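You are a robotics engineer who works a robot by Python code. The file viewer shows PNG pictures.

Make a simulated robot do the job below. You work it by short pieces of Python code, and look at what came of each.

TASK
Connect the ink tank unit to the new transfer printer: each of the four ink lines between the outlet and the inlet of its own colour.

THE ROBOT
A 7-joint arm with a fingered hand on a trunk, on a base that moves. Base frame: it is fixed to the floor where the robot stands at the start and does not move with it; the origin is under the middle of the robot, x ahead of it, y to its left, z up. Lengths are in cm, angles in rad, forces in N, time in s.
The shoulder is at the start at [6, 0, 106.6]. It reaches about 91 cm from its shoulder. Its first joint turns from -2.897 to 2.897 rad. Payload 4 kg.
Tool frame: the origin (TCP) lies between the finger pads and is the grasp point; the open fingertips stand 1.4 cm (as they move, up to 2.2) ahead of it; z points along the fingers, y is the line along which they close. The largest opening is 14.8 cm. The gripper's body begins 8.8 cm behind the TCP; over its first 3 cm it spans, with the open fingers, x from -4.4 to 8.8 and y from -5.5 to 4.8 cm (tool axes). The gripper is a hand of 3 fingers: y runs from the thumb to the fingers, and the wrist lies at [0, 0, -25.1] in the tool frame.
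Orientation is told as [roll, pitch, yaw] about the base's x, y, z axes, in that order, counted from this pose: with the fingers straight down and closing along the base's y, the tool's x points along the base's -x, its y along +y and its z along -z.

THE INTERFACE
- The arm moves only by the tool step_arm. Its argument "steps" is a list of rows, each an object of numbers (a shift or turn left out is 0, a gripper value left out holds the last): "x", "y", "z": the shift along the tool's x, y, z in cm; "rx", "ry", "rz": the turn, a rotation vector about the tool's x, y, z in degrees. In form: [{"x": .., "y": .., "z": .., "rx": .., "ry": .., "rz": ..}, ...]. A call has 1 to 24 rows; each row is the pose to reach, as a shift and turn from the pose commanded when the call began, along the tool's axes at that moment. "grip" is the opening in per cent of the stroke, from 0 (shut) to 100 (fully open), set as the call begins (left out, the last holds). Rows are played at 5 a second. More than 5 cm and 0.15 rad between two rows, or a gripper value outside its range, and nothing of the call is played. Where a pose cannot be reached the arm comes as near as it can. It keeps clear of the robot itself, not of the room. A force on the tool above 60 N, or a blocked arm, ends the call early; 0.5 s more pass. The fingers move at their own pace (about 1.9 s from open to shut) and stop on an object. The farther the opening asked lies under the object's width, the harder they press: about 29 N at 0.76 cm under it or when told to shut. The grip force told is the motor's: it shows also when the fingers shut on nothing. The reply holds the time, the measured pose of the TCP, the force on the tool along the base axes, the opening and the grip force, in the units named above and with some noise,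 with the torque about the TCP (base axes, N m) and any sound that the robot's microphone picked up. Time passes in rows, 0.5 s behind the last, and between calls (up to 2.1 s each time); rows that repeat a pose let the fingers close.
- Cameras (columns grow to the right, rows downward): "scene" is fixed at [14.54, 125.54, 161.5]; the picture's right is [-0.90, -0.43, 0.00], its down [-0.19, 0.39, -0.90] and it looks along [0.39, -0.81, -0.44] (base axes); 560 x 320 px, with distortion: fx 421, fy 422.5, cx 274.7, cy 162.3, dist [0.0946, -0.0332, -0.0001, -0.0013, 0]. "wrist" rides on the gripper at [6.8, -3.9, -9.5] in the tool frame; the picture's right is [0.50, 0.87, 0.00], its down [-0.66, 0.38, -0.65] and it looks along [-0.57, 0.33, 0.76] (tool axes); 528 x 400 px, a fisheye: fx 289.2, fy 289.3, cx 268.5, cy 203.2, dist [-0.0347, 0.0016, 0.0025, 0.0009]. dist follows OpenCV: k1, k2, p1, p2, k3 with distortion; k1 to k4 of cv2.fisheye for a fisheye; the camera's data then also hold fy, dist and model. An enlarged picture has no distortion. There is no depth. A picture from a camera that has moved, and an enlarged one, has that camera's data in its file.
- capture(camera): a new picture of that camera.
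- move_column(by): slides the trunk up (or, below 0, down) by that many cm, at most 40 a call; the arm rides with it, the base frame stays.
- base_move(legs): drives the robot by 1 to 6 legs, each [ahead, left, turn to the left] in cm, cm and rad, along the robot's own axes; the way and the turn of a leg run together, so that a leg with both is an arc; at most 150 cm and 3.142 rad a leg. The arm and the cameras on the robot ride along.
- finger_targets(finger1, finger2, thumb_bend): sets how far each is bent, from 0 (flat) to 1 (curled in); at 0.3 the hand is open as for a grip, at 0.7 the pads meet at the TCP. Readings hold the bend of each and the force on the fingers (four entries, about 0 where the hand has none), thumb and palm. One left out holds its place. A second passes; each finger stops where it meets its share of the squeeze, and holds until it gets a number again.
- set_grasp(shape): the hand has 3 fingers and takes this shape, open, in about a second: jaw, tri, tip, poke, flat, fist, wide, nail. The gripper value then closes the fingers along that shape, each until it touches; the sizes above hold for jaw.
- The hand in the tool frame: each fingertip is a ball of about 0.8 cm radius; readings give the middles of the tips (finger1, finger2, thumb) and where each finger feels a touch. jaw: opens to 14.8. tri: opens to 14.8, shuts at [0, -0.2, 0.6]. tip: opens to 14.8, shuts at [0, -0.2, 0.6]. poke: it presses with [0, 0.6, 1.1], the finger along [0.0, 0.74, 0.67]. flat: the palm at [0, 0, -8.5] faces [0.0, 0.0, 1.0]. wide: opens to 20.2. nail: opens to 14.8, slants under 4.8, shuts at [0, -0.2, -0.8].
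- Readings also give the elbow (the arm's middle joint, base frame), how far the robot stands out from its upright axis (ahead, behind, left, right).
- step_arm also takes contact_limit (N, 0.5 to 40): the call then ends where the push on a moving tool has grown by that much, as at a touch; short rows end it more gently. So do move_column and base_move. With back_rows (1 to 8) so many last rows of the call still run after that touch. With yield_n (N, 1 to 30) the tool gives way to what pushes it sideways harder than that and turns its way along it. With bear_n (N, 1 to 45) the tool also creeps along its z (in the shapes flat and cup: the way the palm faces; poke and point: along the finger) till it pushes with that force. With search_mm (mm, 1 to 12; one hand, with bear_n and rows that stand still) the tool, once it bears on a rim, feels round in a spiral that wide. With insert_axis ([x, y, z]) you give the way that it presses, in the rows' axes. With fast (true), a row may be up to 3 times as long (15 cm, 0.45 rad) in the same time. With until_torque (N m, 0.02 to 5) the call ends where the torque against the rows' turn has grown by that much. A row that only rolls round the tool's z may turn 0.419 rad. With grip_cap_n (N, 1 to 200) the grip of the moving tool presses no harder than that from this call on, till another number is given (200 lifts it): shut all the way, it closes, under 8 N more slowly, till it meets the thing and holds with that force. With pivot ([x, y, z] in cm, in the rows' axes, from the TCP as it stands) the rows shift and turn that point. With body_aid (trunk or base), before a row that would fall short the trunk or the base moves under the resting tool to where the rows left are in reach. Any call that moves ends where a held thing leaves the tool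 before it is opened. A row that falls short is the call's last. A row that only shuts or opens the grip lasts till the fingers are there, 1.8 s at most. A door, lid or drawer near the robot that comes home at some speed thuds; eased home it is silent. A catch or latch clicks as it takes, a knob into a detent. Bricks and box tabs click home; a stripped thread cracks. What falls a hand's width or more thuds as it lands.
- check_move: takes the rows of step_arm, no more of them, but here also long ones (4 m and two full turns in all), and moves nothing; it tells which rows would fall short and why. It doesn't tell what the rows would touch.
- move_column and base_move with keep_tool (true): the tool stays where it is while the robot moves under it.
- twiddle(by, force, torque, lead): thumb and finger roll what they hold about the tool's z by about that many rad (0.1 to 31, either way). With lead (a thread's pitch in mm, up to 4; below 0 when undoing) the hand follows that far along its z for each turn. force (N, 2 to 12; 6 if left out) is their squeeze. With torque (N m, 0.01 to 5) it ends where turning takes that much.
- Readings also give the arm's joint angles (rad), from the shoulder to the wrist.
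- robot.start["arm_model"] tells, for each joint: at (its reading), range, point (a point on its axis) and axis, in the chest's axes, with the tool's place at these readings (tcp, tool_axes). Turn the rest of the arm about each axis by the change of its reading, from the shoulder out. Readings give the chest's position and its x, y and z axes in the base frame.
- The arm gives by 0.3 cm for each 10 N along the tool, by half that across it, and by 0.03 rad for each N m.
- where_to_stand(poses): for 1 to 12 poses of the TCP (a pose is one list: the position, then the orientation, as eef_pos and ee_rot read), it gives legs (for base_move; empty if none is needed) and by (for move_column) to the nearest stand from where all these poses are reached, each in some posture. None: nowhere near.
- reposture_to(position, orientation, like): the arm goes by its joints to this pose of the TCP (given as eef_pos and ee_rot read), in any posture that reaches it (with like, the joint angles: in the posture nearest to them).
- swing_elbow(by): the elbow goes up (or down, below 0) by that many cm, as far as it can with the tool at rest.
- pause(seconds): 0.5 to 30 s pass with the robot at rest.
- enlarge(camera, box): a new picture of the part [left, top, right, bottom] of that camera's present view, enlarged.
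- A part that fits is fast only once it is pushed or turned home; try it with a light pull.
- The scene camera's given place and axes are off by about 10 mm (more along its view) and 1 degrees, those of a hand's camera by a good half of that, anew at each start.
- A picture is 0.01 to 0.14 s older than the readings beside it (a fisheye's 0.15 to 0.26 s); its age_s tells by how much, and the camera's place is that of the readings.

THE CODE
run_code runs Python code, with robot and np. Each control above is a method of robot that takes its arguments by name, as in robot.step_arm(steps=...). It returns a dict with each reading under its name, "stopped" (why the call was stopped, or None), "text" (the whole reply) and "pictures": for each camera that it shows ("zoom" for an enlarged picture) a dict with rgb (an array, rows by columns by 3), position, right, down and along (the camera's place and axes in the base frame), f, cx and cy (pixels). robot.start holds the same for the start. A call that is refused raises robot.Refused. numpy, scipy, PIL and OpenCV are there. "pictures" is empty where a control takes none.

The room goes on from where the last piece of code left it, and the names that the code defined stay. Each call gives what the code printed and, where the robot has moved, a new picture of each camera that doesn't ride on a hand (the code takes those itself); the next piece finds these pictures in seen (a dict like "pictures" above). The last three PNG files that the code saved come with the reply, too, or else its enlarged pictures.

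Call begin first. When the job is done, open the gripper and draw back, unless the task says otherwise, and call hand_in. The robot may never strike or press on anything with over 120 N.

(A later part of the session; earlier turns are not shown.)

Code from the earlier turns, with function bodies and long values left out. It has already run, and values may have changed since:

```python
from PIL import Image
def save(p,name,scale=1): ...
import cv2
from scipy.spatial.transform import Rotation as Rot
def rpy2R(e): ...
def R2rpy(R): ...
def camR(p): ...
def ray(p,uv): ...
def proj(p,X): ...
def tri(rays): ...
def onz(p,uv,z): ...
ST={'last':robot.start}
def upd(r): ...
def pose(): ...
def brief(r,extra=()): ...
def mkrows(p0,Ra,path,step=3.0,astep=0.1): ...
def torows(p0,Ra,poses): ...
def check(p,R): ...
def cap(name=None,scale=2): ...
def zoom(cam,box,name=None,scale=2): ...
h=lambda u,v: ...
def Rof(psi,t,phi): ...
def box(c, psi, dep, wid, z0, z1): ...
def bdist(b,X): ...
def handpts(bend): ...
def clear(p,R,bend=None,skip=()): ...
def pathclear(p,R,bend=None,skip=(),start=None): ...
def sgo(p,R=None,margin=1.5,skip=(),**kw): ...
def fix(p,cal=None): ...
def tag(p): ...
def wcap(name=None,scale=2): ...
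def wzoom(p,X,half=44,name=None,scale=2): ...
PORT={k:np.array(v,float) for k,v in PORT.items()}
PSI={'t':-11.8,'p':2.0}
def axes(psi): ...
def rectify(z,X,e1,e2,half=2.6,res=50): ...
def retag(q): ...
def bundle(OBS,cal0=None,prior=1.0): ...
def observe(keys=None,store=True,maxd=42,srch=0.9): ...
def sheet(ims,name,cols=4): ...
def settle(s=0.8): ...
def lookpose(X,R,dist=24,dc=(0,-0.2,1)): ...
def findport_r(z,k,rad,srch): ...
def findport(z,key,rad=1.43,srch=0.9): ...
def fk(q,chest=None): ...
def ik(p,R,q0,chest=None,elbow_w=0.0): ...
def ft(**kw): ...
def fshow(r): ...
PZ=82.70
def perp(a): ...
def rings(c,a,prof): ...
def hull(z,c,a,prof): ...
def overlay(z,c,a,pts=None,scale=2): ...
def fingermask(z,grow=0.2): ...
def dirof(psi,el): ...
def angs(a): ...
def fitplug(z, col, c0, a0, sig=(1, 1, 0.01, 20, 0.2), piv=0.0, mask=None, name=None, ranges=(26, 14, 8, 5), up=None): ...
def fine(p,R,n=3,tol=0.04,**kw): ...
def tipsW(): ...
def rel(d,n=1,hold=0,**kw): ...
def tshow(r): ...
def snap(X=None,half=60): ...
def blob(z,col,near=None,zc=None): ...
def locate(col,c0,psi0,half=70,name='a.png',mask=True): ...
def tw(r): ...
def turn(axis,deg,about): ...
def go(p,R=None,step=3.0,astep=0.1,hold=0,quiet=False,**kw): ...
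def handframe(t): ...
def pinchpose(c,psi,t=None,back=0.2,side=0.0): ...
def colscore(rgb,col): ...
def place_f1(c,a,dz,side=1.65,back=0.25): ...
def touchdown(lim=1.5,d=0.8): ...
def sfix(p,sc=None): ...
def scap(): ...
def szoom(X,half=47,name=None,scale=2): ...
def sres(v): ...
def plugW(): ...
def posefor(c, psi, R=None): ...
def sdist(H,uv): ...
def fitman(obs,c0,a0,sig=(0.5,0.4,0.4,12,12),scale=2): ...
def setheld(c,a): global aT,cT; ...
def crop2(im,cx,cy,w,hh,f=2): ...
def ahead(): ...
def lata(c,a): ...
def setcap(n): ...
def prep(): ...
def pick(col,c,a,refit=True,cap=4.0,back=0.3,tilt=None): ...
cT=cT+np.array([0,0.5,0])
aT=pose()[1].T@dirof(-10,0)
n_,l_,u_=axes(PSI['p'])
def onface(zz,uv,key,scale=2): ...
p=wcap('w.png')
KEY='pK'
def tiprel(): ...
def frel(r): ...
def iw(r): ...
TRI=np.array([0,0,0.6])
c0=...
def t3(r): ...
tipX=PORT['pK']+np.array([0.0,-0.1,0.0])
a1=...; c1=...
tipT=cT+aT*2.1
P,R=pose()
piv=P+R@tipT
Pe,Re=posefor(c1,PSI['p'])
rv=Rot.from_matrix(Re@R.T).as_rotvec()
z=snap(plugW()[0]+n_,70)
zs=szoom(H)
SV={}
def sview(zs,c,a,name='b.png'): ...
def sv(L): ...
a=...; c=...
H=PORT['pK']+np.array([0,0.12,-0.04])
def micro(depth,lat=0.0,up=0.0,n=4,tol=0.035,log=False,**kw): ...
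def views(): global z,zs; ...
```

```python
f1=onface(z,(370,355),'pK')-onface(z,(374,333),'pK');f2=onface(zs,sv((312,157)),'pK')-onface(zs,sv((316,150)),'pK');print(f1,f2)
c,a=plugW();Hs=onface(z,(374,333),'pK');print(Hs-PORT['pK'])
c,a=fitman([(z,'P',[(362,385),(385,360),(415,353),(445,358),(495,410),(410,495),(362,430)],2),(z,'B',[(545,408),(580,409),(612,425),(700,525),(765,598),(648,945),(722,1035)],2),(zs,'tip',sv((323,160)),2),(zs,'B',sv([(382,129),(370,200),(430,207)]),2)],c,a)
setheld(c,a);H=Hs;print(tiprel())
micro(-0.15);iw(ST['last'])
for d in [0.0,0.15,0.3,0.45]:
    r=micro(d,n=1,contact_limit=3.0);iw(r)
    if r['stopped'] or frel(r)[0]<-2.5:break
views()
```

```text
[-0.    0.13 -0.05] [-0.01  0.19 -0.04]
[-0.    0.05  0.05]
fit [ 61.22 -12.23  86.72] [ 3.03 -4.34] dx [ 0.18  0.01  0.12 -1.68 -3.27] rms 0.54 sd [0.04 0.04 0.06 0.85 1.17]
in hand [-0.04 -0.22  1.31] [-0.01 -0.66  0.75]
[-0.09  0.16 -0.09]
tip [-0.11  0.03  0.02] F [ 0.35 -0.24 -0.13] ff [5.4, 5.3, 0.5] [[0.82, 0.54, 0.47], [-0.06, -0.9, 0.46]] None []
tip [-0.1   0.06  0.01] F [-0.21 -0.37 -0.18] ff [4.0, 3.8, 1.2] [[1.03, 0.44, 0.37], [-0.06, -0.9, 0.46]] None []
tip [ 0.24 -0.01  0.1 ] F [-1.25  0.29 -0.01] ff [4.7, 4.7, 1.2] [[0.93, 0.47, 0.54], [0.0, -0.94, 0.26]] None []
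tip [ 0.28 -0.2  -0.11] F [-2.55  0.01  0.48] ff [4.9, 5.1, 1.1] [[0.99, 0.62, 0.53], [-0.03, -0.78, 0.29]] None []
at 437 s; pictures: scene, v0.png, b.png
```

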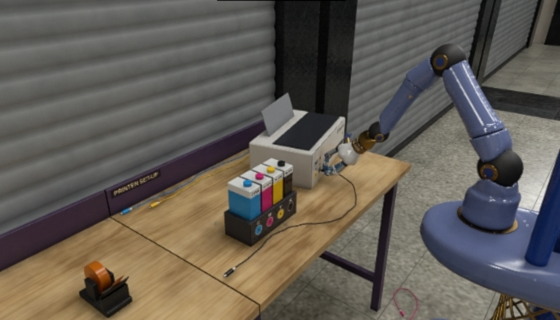

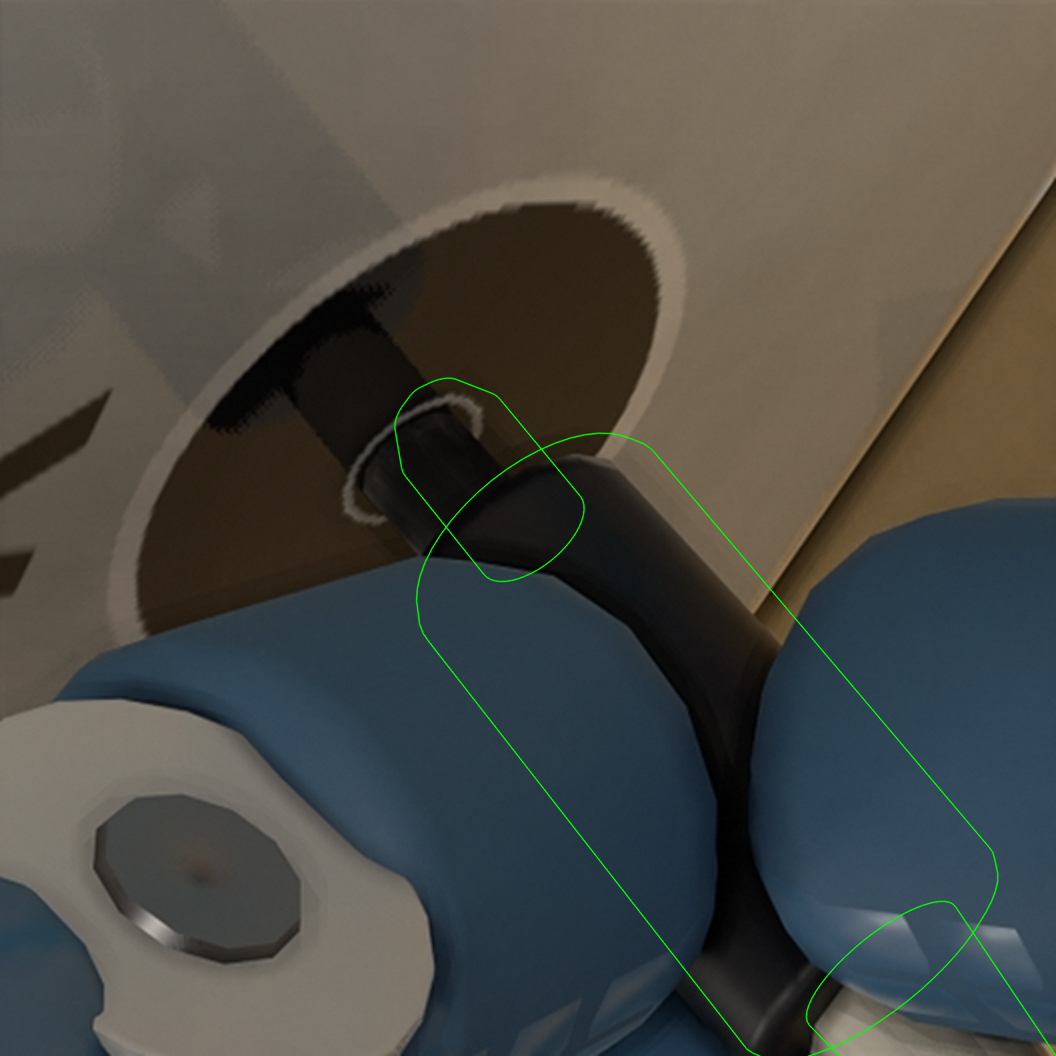

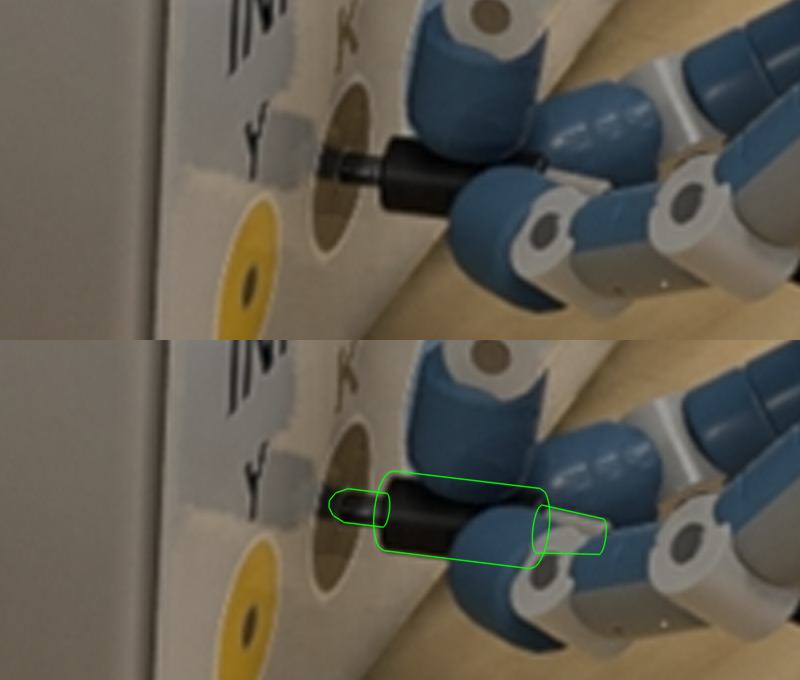

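```python
for d in [0.3,0.4,0.5,0.6,0.7]:
    r=micro(d,n=1);iw(r)
    if r['stopped'] or frel(r)[0]<-5:break
print(r['text'].split('\n')[-2:])
views()
```

```text
tip [0.21 0.11 0.06] F [-1.65 -0.62  0.09] ff [3.8, 3.7, 1.2] [[1.02, 0.47, 0.42], [-0.01, -0.98, 0.42]] None []
tip [ 0.42 -0.    0.11] F [-3.55  0.01  0.83] ff [4.4, 4.2, 1.4] [[1.02, 0.47, 0.42], [-0.03, -0.9, 0.26]] None []
tip [ 0.49  0.04 -0.05] F [-4.46 -0.14  1.05] ff [4.5, 4.5, 1.5] [[1.02, 0.47, 0.42], [0.07, -0.84, 0.3]] None []
tip [ 0.52 -0.   -0.03] F [-3.94  0.28  1.18] ff [4.5, 4.6, 1.1] [[0.83, 0.58, 0.41], [0.07, -0.84, 0.3]] None []
tip [ 0.83 -0.07 -0.02] F [-2.93 -0.2   0.4 ] ff [3.7, 3.7, 0.4] [[0.9, 0.4, 0.37], [0.07, -0.84, 0.3]] None []
['chest position: [0.07, 0.0, 106.49]', 'chest axes: [[1.0, 0.0, 0.0001], [0.0, 1.0, 0.0], [-0.0001, 0.0, 1.0]]']
at 442 s; pictures: scene, v0.png, b.png
```

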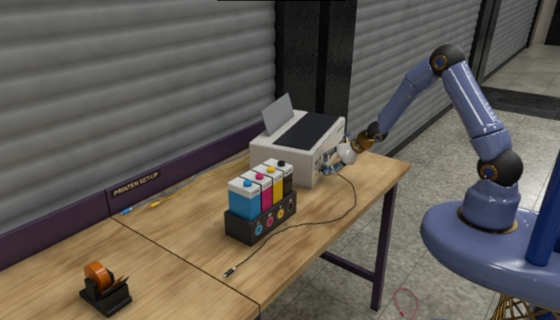

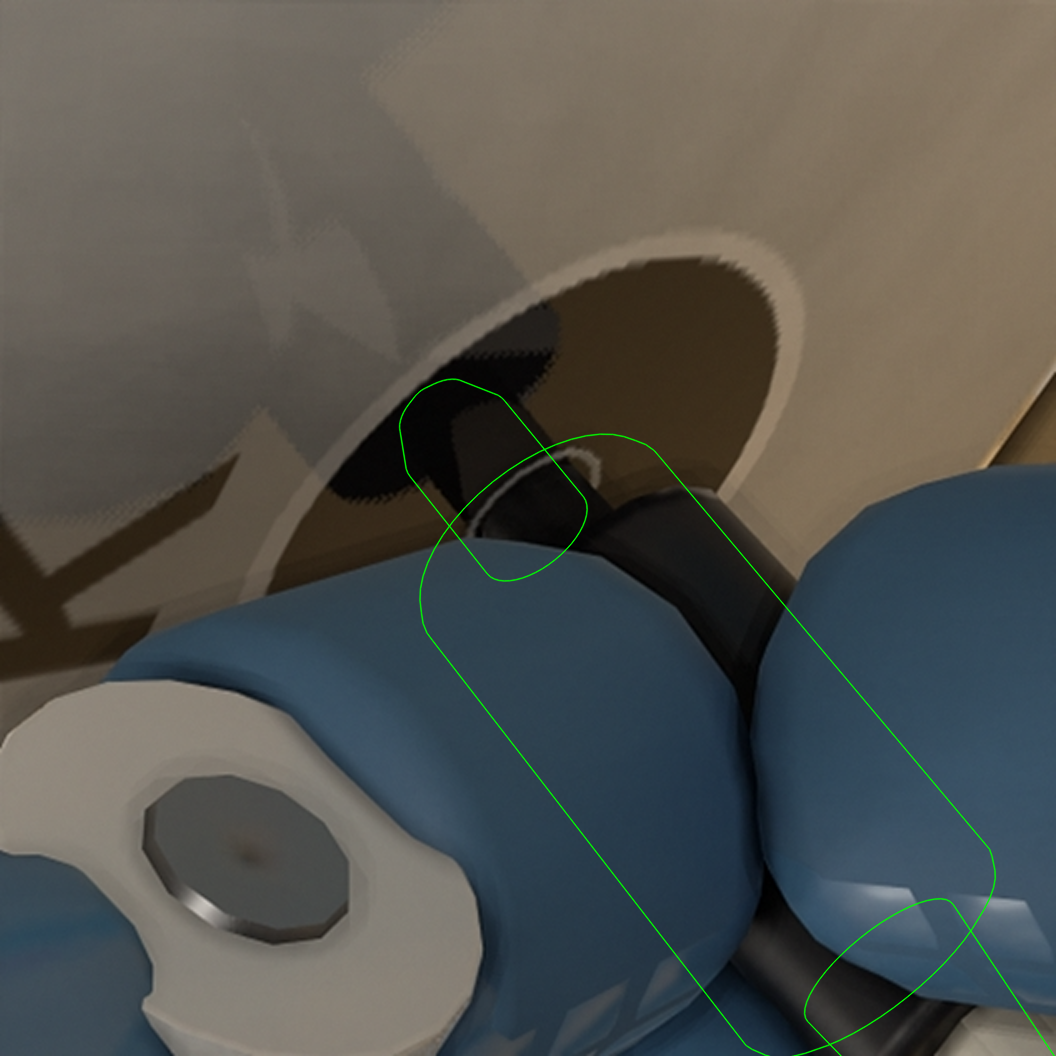

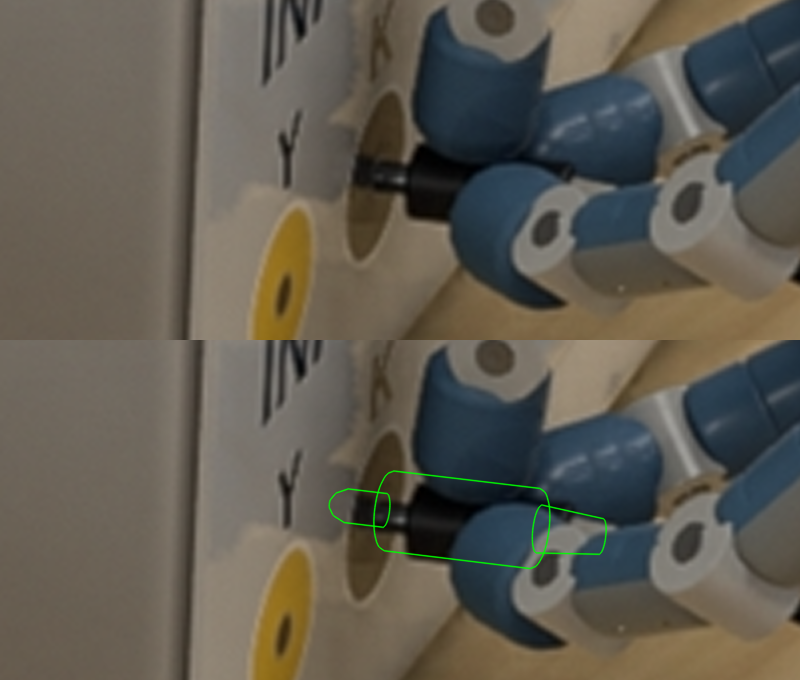

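```python
cT=cT-0.55*aT
def pivotmove(el,depth=0.2,steps=3,R_end=None):
    # swing the held plug about its nose (kept at the hole) to the pitch el
    nn,l,u=axes(PSI[KEY[0]]);tipT=cT+aT*2.23;P,R=pose();el0=angs(R@aT)[1]
    for k in range(1,steps+1):
        Rf=Rot.from_rotvec(-l*np.radians((el-el0)*k/steps)).as_matrix()@R
        r=go(H+nn*depth-Rf@tipT,Rf,astep=0.025,quiet=True,hold=2);iw(r)
        if r['stopped']:break
pivotmove(22,0.3)
r=upd(robot.step_arm(steps=[{}]*8,grip=20));t3(r);settle(0.5)
views()
```

```text
tip [ 0.26 -0.02 -0.03] F [-1.19 -0.71  1.1 ] ff [4.8, 4.2, 1.2] [[1.06, 0.38, 0.46], [0.07, -0.84, 0.3]] None []
tip [0.28 0.1  0.14] F [-3.23 -0.06  2.38] ff [5.9, 4.8, 1.6] [[0.93, 0.28, 0.33], [0.07, -0.84, 0.3]] None []
tip [ 0.19 -0.08  0.06] F [-5.02  0.01  0.83] ff [5.1, 5.4, 1.2] [[0.96, 0.28, 0.5], [0.07, -0.84, 0.3]] None []
open 2.94 [[1.99, 0.95, 0.55], [-2.03, 1.16, 0.67], [-0.04, -2.17, 0.63]] ff [0.1, 0.1, 0.0] gf 0.1 None [-0.11, 0.07, 0.09] None
at 452 s; pictures: scene, v0.png, b.png
```

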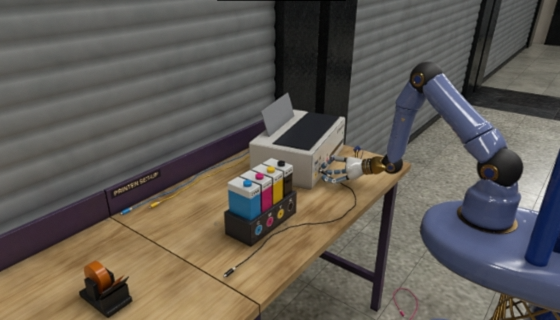

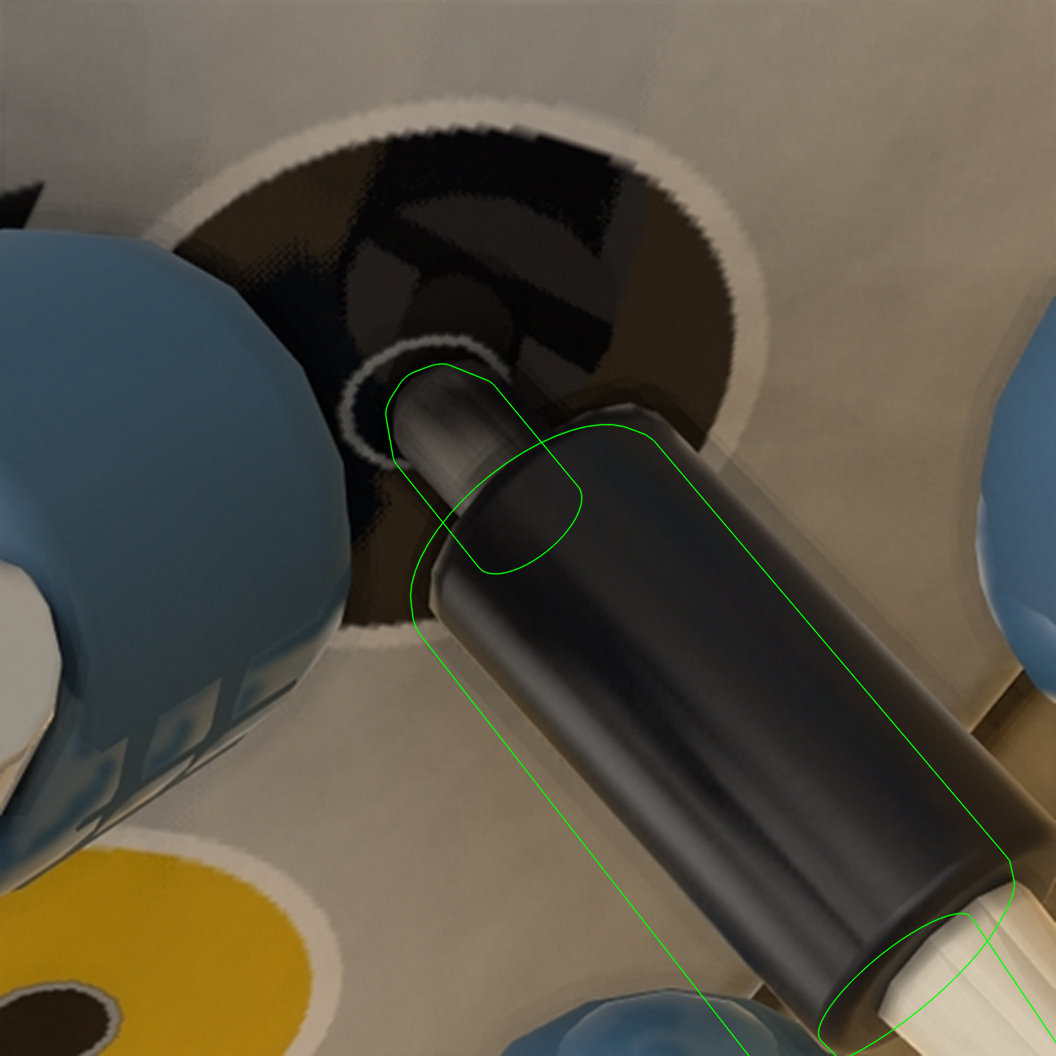

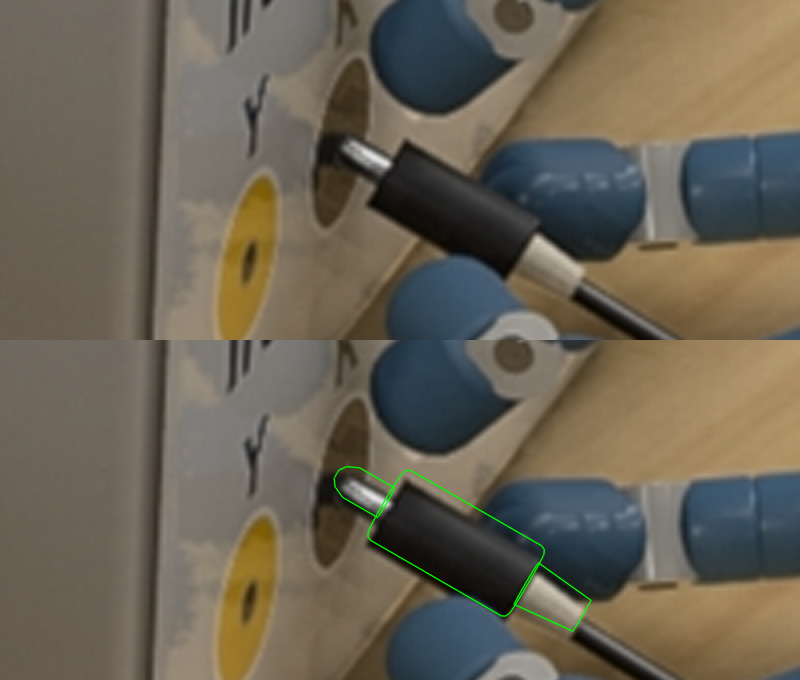

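```python
a1=dirof(PSI['p'],26.5);Hn=H+np.array([0,-0.05,0]);Sh=Hn-a1*3.54
R_=Rof(PSI['p'],68,-90);PG=Sh-1.15*a1-R_@TRI;print(clear(PG,R_))
go(PG,R_,step=0.5,astep=0.03,quiet=True);fine(PG,R_,tol=0.08);t3(settle(0.5));print(pose()[0]-PG)
ims=[snap(Sh,80)['rgb']]
r=upd(robot.step_arm(steps=[{}]*8,grip=10));t3(r);ims.append(snap(Sh,80)['rgb'])
r=upd(robot.step_arm(steps=[{}]*8,grip=3));t3(r);ims.append(snap(Sh,80)['rgb'])
r=rel(a1*0.8,n=8,hold=2,contact_limit=1.5);t3(r);t3(settle(0.5));ims.append(snap(Sh,80)['rgb'])
sheet(ims,'a.png',2);zs=szoom(Sh);sview(zs,Hn-a1*2.23,a1);print(pose()[0]-PG)
```

```text
(0.32, 'table', 8)
open 2.94 [[1.99, 0.95, 0.55], [-2.03, 1.16, 0.67], [-0.04, -2.17, 0.63]] ff [0.1, 0.0, 0.0] gf 0.1 None [0.04, 0.09, 0.25] None
[-0.15 -0.06 -0.1 ]
open 1.38 [[1.45, 0.77, 0.59], [-1.42, 0.74, 0.6], [-0.02, -1.52, 0.57]] ff [0.0, 0.0, 0.0] gf 0.0 None [-0.05, 0.13, -0.16] None
open 0.38 [[0.9, 0.51, 0.56], [-0.82, 0.5, 0.58], [0.07, -1.0, 0.56]] ff [0.0, 0.1, 0.1] gf 0.1 None [-0.32, -0.07, -0.2] None
open 0.47 [[0.94, 0.56, 0.52], [-0.82, 0.5, 0.58], [0.07, -1.0, 0.56]] ff [0.2, 0.2, 0.0] gf 0.0 None [-0.23, -0.14, -0.33] None
open 0.47 [[0.94, 0.56, 0.52], [-0.82, 0.5, 0.58], [0.07, -1.0, 0.56]] ff [0.2, 0.1, 0.0] gf 0.0 None [-0.07, -0.23, 0.69] None
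[ 0.64 -0.06  0.44]
at 463 s; pictures: scene, a.png, b.png
```

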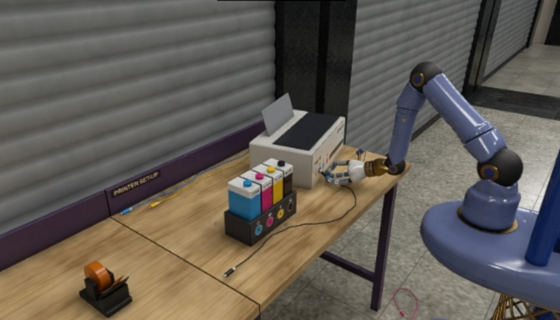

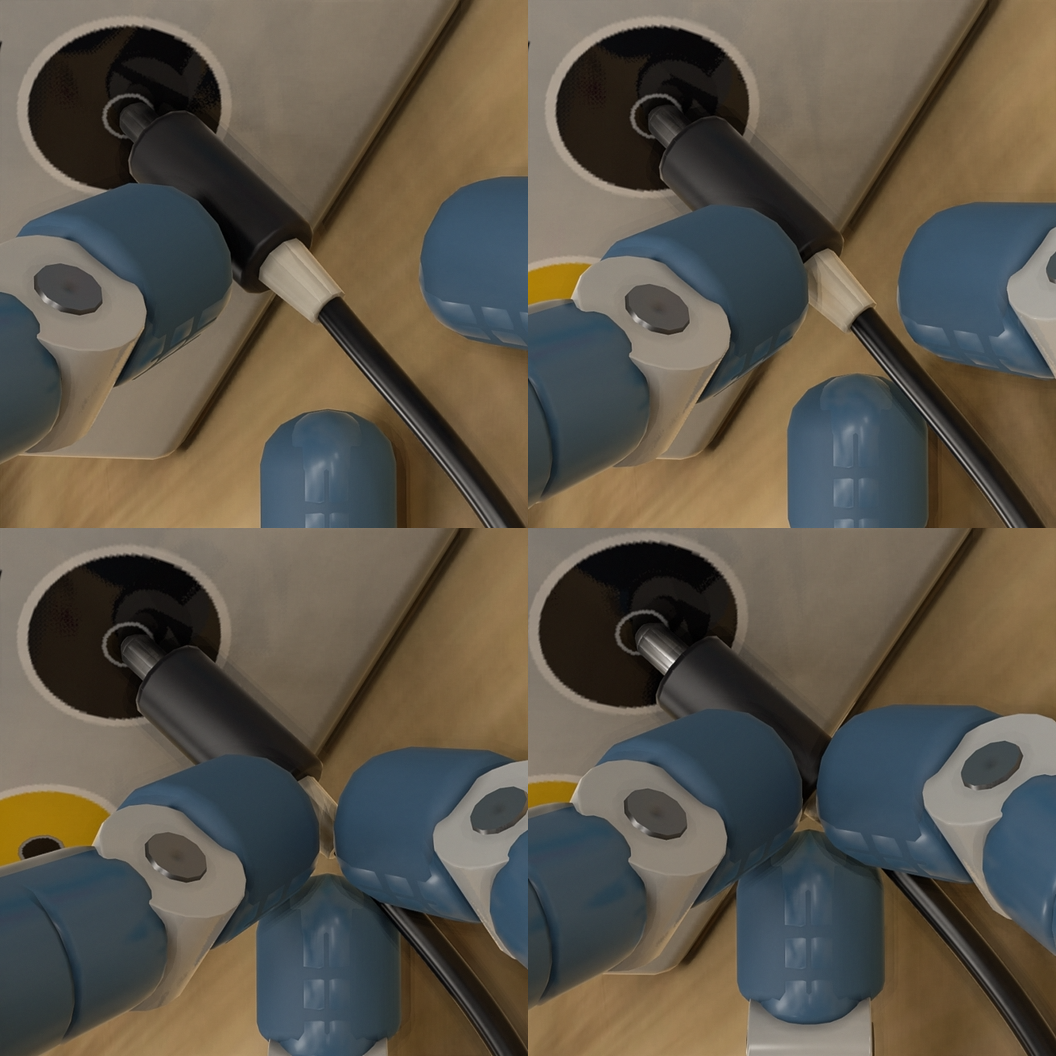

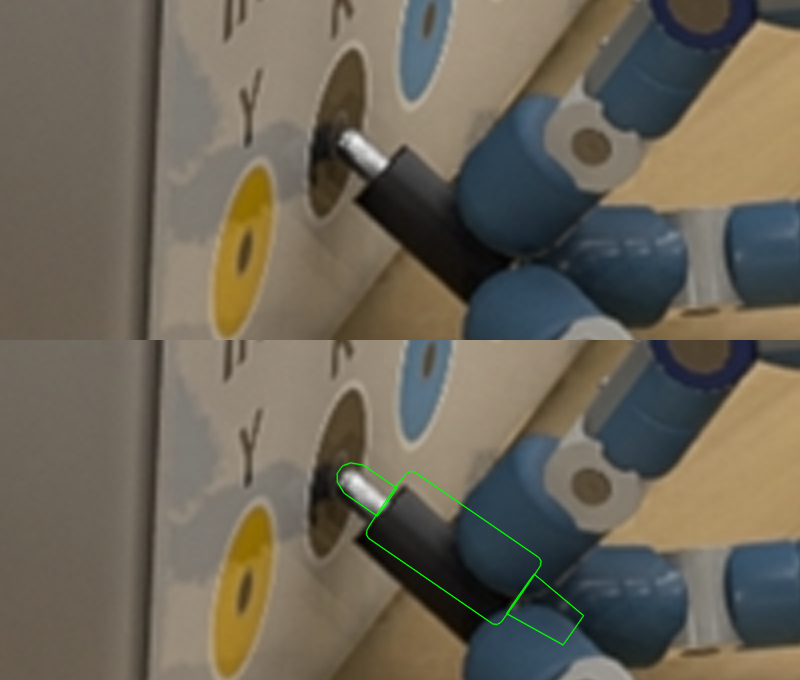

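```python
r=upd(robot.step_arm(steps=[{}]*8,grip=20));t3(r);settle(0.5)
c1=Hn-a1*2.23
z=snap(c1,70);Image.fromarray(overlay(z,c1,a1)).save('v0.png');zs=szoom(c1);sview(zs,c1,a1)
```

```text
open 2.95 [[2.04, 1.09, 0.62], [-1.86, 1.06, 0.66], [0.0, -2.24, 0.49]] ff [0.0, 0.0, 0.0] gf 0.0 None [0.0, 0.08, -0.09] None
at 466 s; pictures: scene, v0.png, b.png
```

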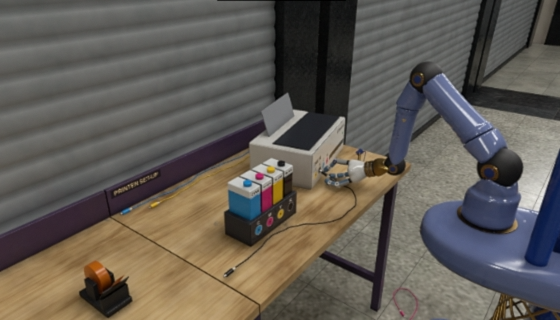

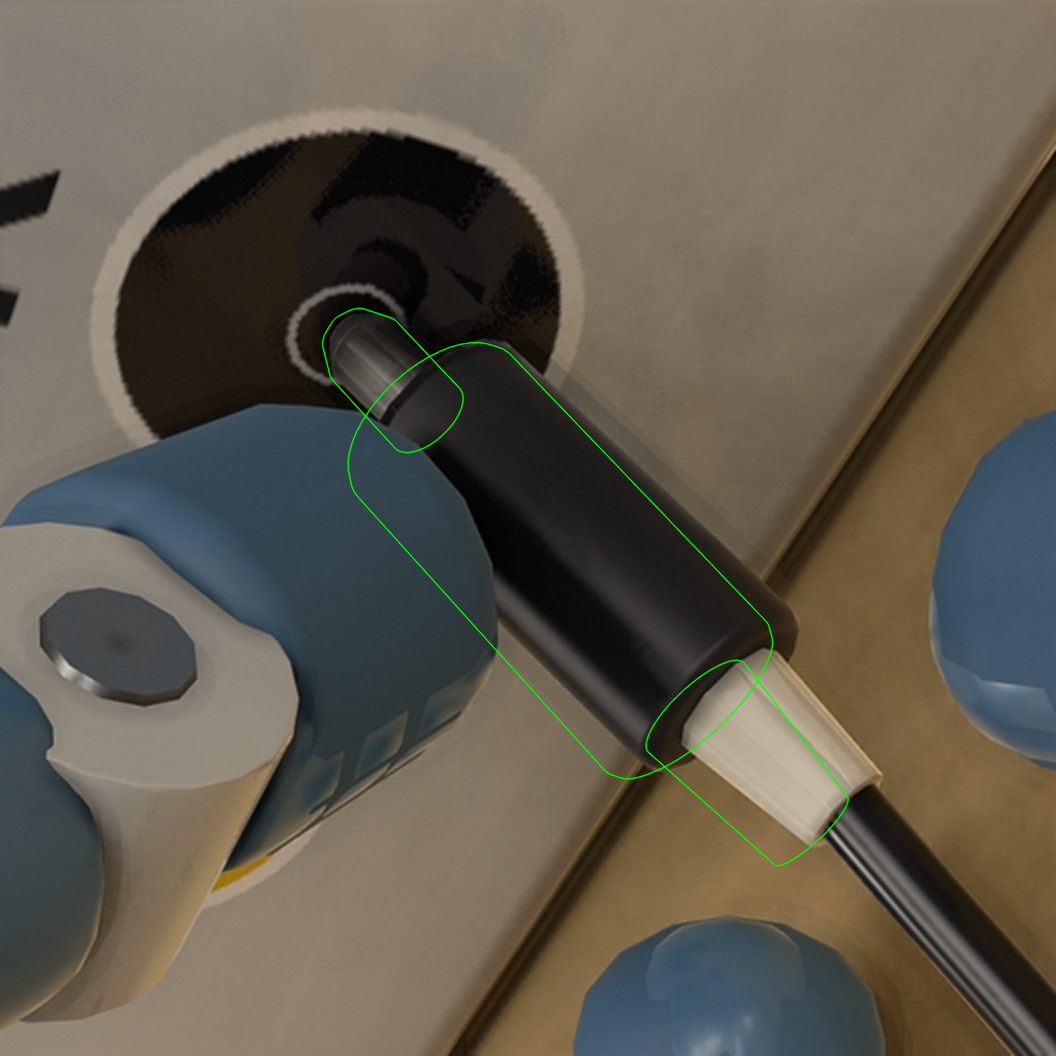

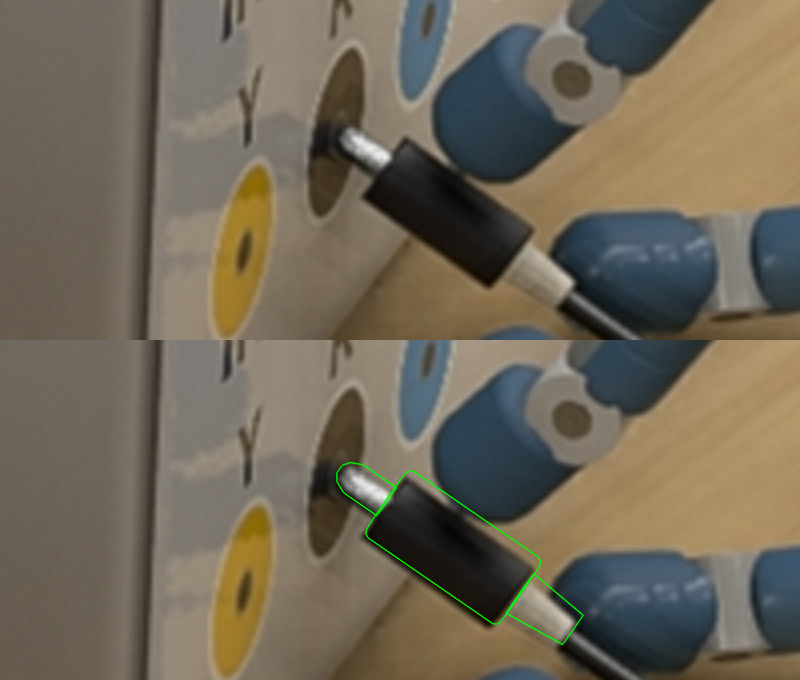

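```python
c1,a1=fitman([(z,'R',[(683,738),(818,847),(881,778),(770,650)],2),(z,'B',[(500,598),(645,762),(798,632),(650,475),(503,343)],2),(z,'P',[(330,350),(345,320),(375,313),(420,362),(380,417)],2),(zs,'B',sv([(403,139),(363,195),(490,289),(533,233)]),2)],c1,a1)
nose=c1+a1*2.23;print(nose-H)
def vup(a): v=np.array([0,0,1.])-a*a[2];return v/np.linalg.norm(v)
VT=np.array([0,0.67,0.58])
R_=Rof(PSI['p'],68,-90);PG=c1-0.7*a1-1.15*vup(a1)-R_@VT;print(clear(PG,R_,[.6,.6,.575]),PG-pose()[0])
setcap(200);ft(finger1=0.615,finger2=0.615,thumb_bend=0.575);t3(settle(0.5))
go(PG,R_,step=0.4,astep=0.03,quiet=True);fine(PG,R_,tol=0.08);t3(settle(0.5));print(pose()[0]-PG)
ims=[snap(c1,80)['rgb']]
ft(finger1=0.675,finger2=0.675);t3(settle(0.5));ims.append(snap(c1,80)['rgb'])
def vpose(el,t,d=2.93,drop=0.85):
    a=dirof(PSI[KEY[0]],el);R=Rof(PSI[KEY[0]],t,-90);return nose-d*a-drop*vup(a)-R@VT,R
for el,t in [(20,69),(12,71)]:
    r=go(*vpose(el,t),step=0.15,astep=0.02,quiet=True,hold=2);t3(r);ims.append(snap(c1,80)['rgb'])
sheet(ims,'a.png',2);zs=szoom(c1);a2=dirof(PSI['p'],12);sview(zs,nose-2.23*a2,a2)
```

```text
fit [ 61.64 -12.37  85.44] [ 2.09 30.95] dx [-0.   -0.01 -0.24 -0.32  4.45] rms 1.44 sd [0.03 0.05 0.07 0.87 1.19]
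[ 0.02 -0.02 -0.06]
(0.2, 'printer', 17) [ 1.92  0.15 -0.29]
open 3.37 [[2.08, 1.15, 0.58], [-2.16, 1.23, 0.68], [0.01, -3.22, 0.58]] ff [0.0, 0.1, 0.0] gf 0.0 None [0.12, -0.13, 0.12] None
open 3.22 [[2.08, 1.15, 0.58], [-2.16, 1.23, 0.68], [0.04, -3.01, 0.62]] ff [0.1, 0.1, 24.3] gf 12.0 [None, None, [-0.22, -3.19, 1.45]] [-23.39, -6.01, 2.78] None
[-0.23 -0.    0.08]
open 2.5 [[1.17, 0.7, 0.6], [-1.08, 0.67, 0.61], [0.02, -3.13, 0.36]] ff [0.0, 0.0, 19.7] gf 10.0 [None, None, [-0.16, -3.28, 1.18]] [-20.65, -6.29, 1.55] None
open 2.47 [[1.17, 0.7, 0.6], [-1.08, 0.67, 0.61], [0.04, -3.08, 0.42]] ff [0.1, 0.1, 13.4] gf 6.6 [None, None, [0.08, -3.31, 1.35]] [-13.33, -1.22, -2.78] None
open 2.85 [[1.17, 0.7, 0.6], [-1.08, 0.67, 0.61], [0.02, -3.53, 0.86]] ff [0.0, 0.1, 8.4] gf 4.0 [None, None, [-0.08, -3.76, 1.77]] [-7.86, 0.03, -4.76] None
at 478 s; pictures: scene, a.png, b.png
```

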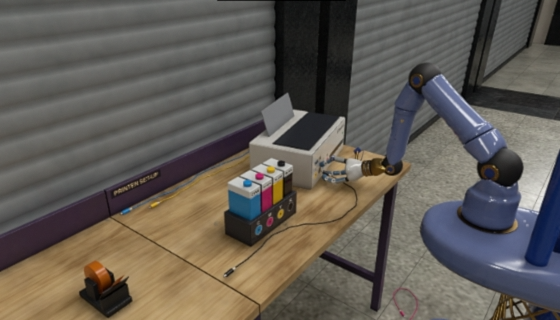

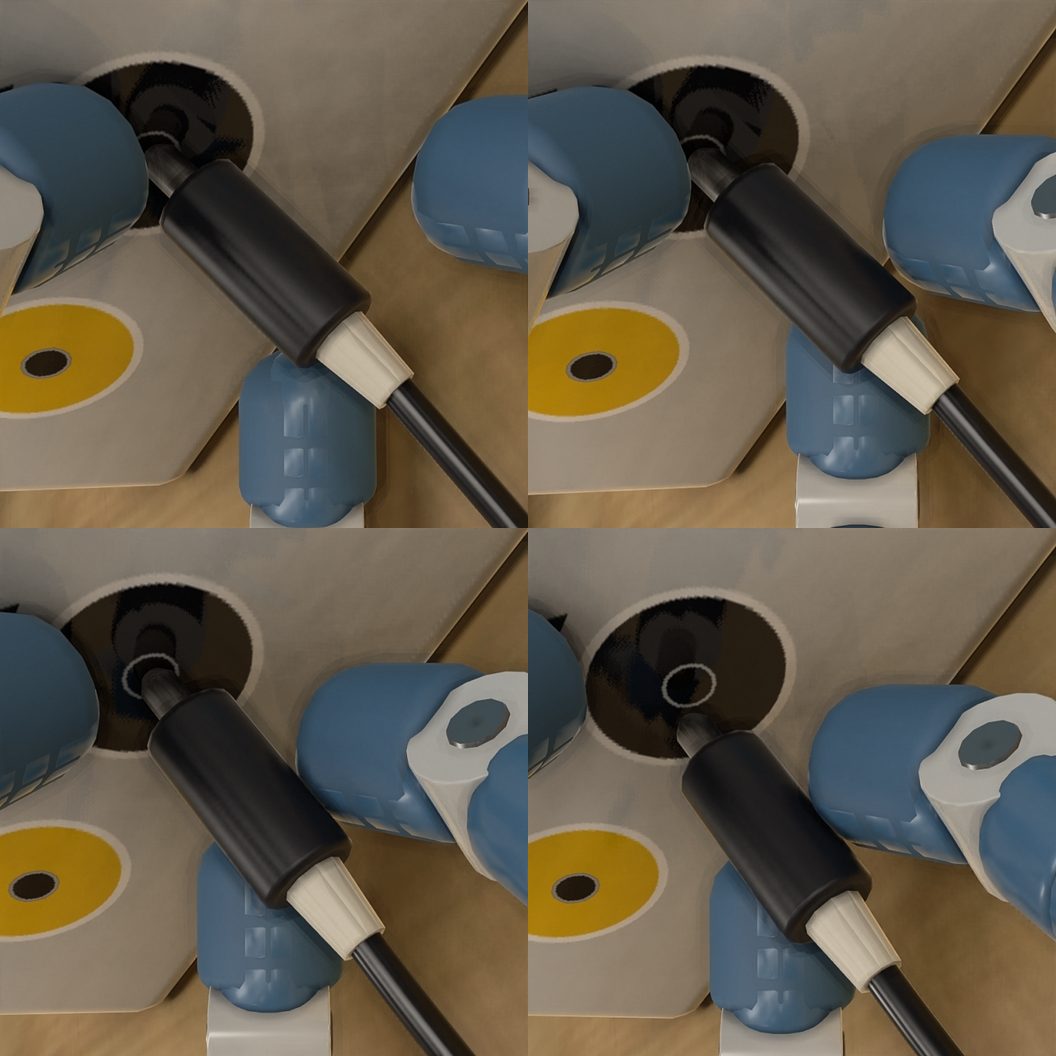

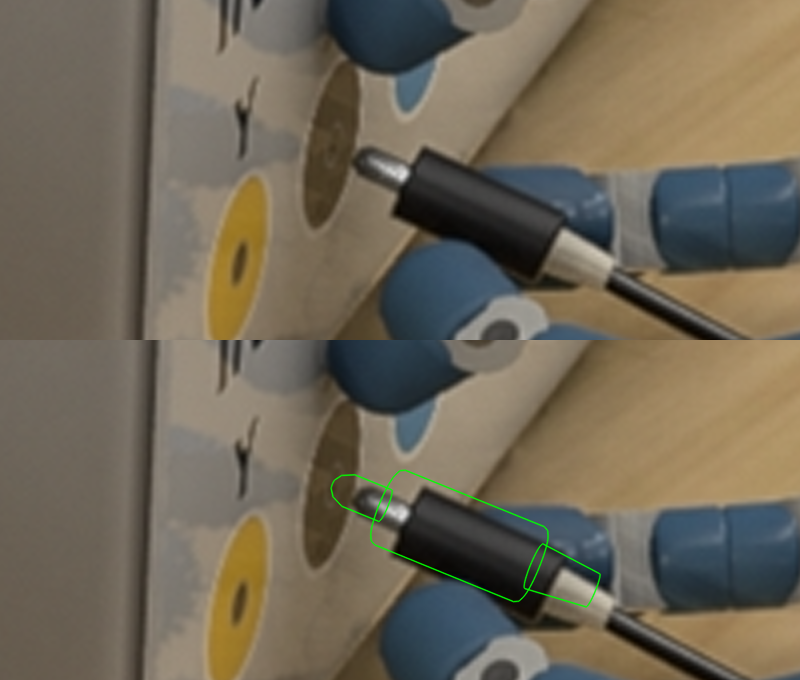

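```python
r=rel([-1.0,0,0.3],n=6,hold=2);t3(r)
P,R=pose();V=P+R@VT;R_=Rof(PSI['p'],78,-90)
r=go(V+[0,0,0.4]-R_@VT,R_,step=0.2,astep=0.02,quiet=True,hold=2);t3(r)
ims=[snap(V,80)['rgb']]
r=upd(robot.step_arm(steps=[{}]*14,grip=0,grip_cap_n=6.0));t3(r);t3(settle(1.0));ims.append(snap(V,80)['rgb'])
sheet(ims,'a.png',2);zs=szoom(V);sview(zs,V+[0,0,0.8],dirof(0,0))
```

```text
open 4.3 [[1.17, 0.7, 0.6], [-1.08, 0.67, 0.61], [0.0, -5.01, 1.34]] ff [0.1, 0.1, 5.7] gf 2.8 [None, None, [0.05, -5.44, 2.04]] [-4.07, 0.29, -2.18] None
open 5.91 [[1.17, 0.7, 0.6], [-1.08, 0.67, 0.61], [0.11, -6.62, 1.23]] ff [0.0, 0.1, 0.0] gf 0.4 None [0.36, 0.17, 0.17] None
open 1.13 [[0.61, 0.16, 0.7], [-0.67, 0.11, 0.69], [-0.01, -2.3, 0.5]] ff [0.0, 0.1, 3.0] gf 4.0 [None, None, [0.05, -1.73, 0.47]] [0.09, -0.05, -0.1] None
open 1.13 [[0.61, 0.16, 0.7], [-0.67, 0.11, 0.69], [-0.01, -2.3, 0.5]] ff [0.0, 0.0, 3.0] gf 4.1 [None, None, [0.09, -1.65, 0.42]] [0.36, -0.01, 0.2] None
at 488 s; pictures: scene, a.png, b.png
```

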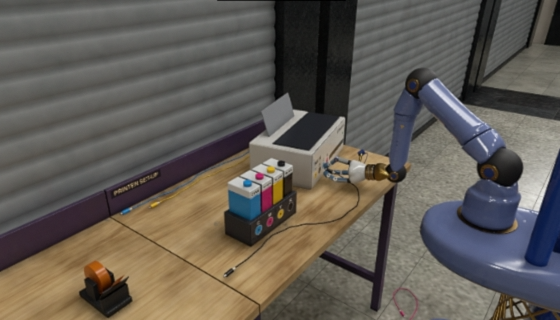

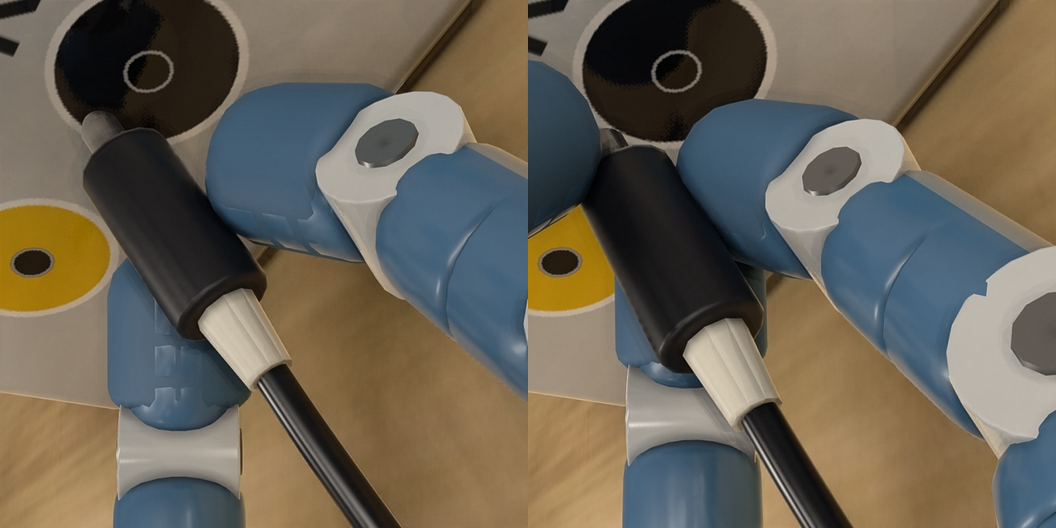

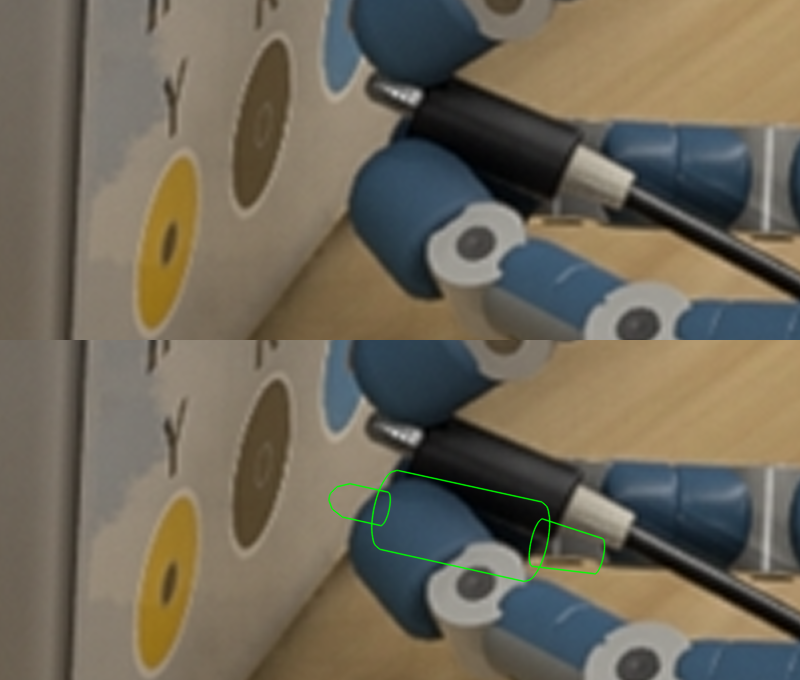

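```python
P,R=pose();V=P+R@VT
R_=Rof(PSI['p'],55,-90);tgt=np.array([57.5,-13.0,84.6])
r=go(np.array([58,-12.6,V[2]])-R@VT,R,step=0.5,quiet=True);t3(r)
r=go(tgt-R_@VT,R_,step=0.4,astep=0.03,quiet=True);t3(r)
t3(touchdown(2.0,2.0));print(tipsW())
r=upd(robot.step_arm(steps=[{}]*12,grip=12));t3(r)
r=upd(robot.step_arm(steps=[{'y':-0.3,'z':-0.3}]*12,grip=24));t3(r)
r=rel([0,0,4],n=8,hold=2);setcap(200)
cK,aK=locate('K',np.array([57,-13,PZ]),0,half=80,name='v0.png')
p=wcap();
for k in ('pY','pK','pC','pM'):
    d=findport(wzoom(p,PORT[k]),k);print(k,d['X']-PORT[k],d['good'])
```

```text
open 1.13 [[0.61, 0.16, 0.7], [-0.67, 0.11, 0.69], [-0.01, -2.3, 0.5]] ff [0.0, 0.0, 3.1] gf 4.2 [None, None, [0.06, -1.73, 0.39]] None None
open 1.11 [[0.56, 0.12, 0.66], [-0.67, 0.11, 0.69], [0.0, -2.16, 0.48]] ff [0.1, 0.1, 2.3] gf 4.7 [None, None, [0.11, -1.55, 0.51]] None None
Traceback (most recent call last):
  File "code61", line 6, in <module>
    t3(touchdown(2.0,2.0));print(tipsW())
       ~~~~~~~~~^^^^^^^^^
  File "code37", line 3, in touchdown
    r=rel([0,0,-d],n=max(2,int(d/0.05)),contact_limit=lim);print('  touchdown:',r['stopped'] and r['stopped'][:40],r['ft_force']);return settle(0.5)
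  File "code20", line 7, in rel
    return upd(robot.step_arm(steps=rows,**kw))
               ~~~~~~~~~~~~~~^^^^^^^^^^^^^^^^^
Refused: the rows must be a list of 1 to 24 entries
at 493 s; pictures: scene
```

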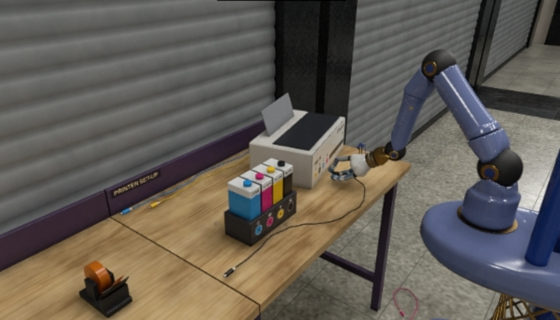

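```python
def touchdown(lim=1.5,d=0.8):
    r=rel([0,0,-d],n=int(np.clip(d/0.05,2,24)),contact_limit=lim);print('  touchdown:',r['stopped'] and r['stopped'][:40],r['ft_force']);return settle(0.5)
t3(touchdown(2.0,2.0));print(tipsW())
r=upd(robot.step_arm(steps=[{}]*12,grip=12));t3(r)
r=upd(robot.step_arm(steps=[{'y':-0.3,'z':-0.3}]*12,grip=24));t3(r)
r=rel([0,0,4],n=8,hold=2);setcap(200)
cK,aK=locate('K',np.array([57,-13,PZ]),0,half=80,name='v0.png')
p=wcap();
for k in ('pY','pK','pC','pM'):
    d=findport(wzoom(p,PORT[k]),k);print(k,d['X']-PORT[k],d['good'])
```

```text
touchdown: None [0.4, 0.4, 0.8]
open 1.11 [[0.56, 0.12, 0.66], [-0.52, -0.01, 0.63], [0.0, -2.16, 0.48]] ff [0.0, 0.1, 2.3] gf 4.6 [None, None, [0.16, -1.62, 0.51]] [-0.18, 0.04, 0.13] None
[[ 57.96 -13.5   83.2 ]
 [ 57.98 -12.42  83.33]
 [ 59.09 -12.91  85.18]]
open 1.47 [[0.86, 0.27, 0.71], [-0.81, 0.2, 0.6], [0.05, -2.2, 0.47]] ff [0.2, 0.0, 0.1] gf 0.0 None [0.06, -0.04, -0.11] None
open 3.54 [[2.22, 1.24, 0.58], [-2.23, 1.25, 0.6], [-0.09, -2.62, 0.64]] ff [3.8, 3.1, 0.1] gf 0.0 [[2.56, 1.89, 1.03], [-2.48, 1.96, 1.13], None] [0.73, 0.16, 4.36] None
fit [ 55.7 -11.8  82.7] [19.39  0.  ] dx [-0.69 -0.3   0.    0.38  0.  ] n 37 med 0.19
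pY [-0.    0.11 -0.89] 0.2777777777777778
pK [ 0.   -0.03  0.1 ] 1.0
pC [ 0.   -0.05  0.13] 1.0
pM [ 0.   -0.01  0.01] 0.2777777777777778
at 507 s; pictures: scene, v0.png
```

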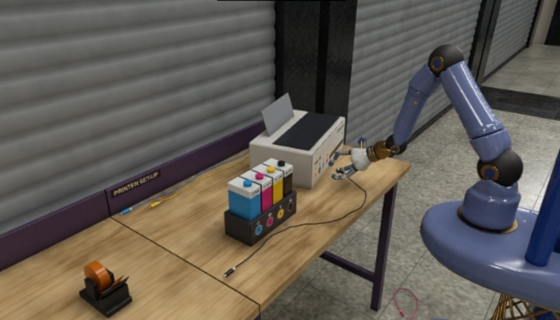

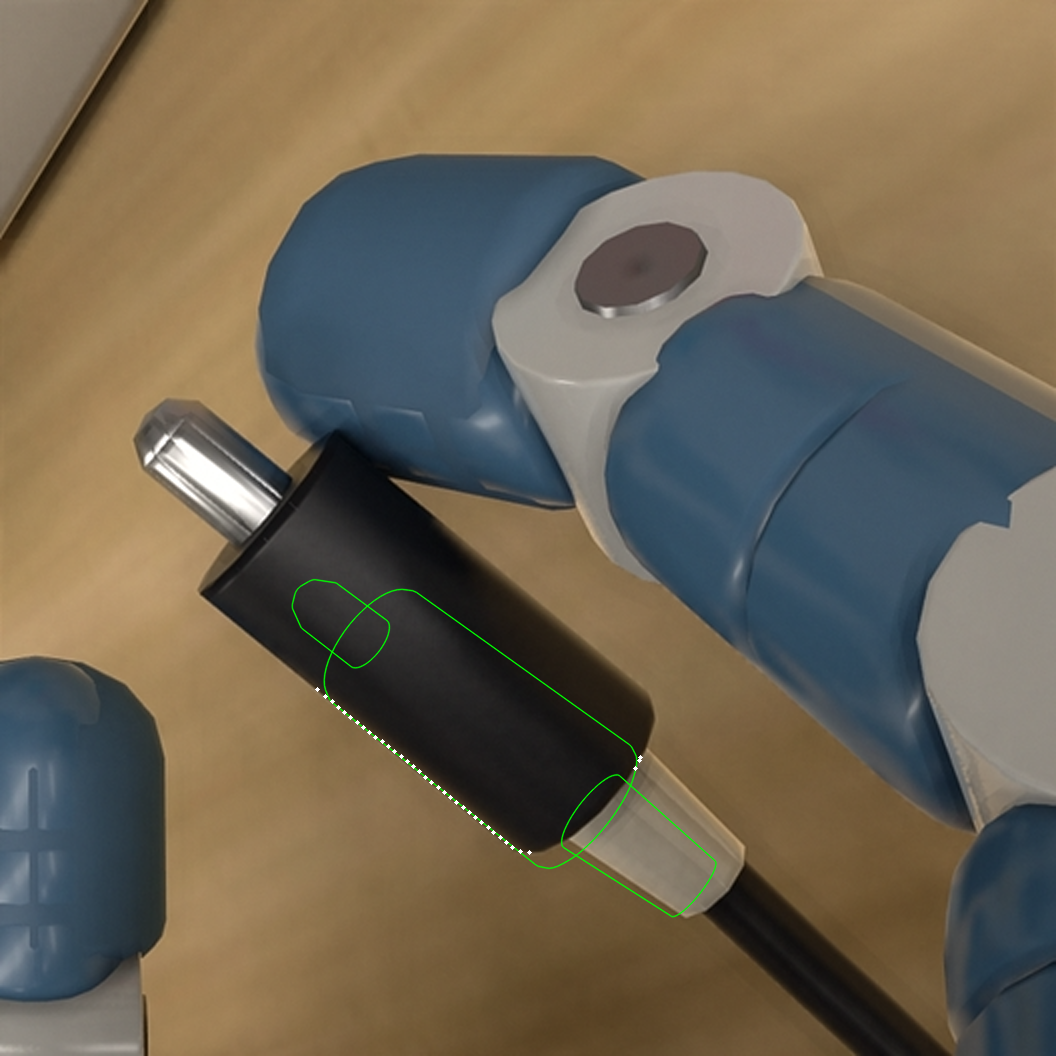

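```python
t3(settle(0.5));szoom(pose()[0]+[-2,0,-2],name='b.png');wcap('w.png');
```

```text
open 3.65 [[2.3, 1.41, 0.6], [-2.33, 1.31, 0.6], [-0.09, -2.62, 0.64]] ff [0.0, 0.0, 0.0] gf 0.1 None [0.04, -0.19, -0.19] None
at 508 s; pictures: scene, b.png, w.png
```

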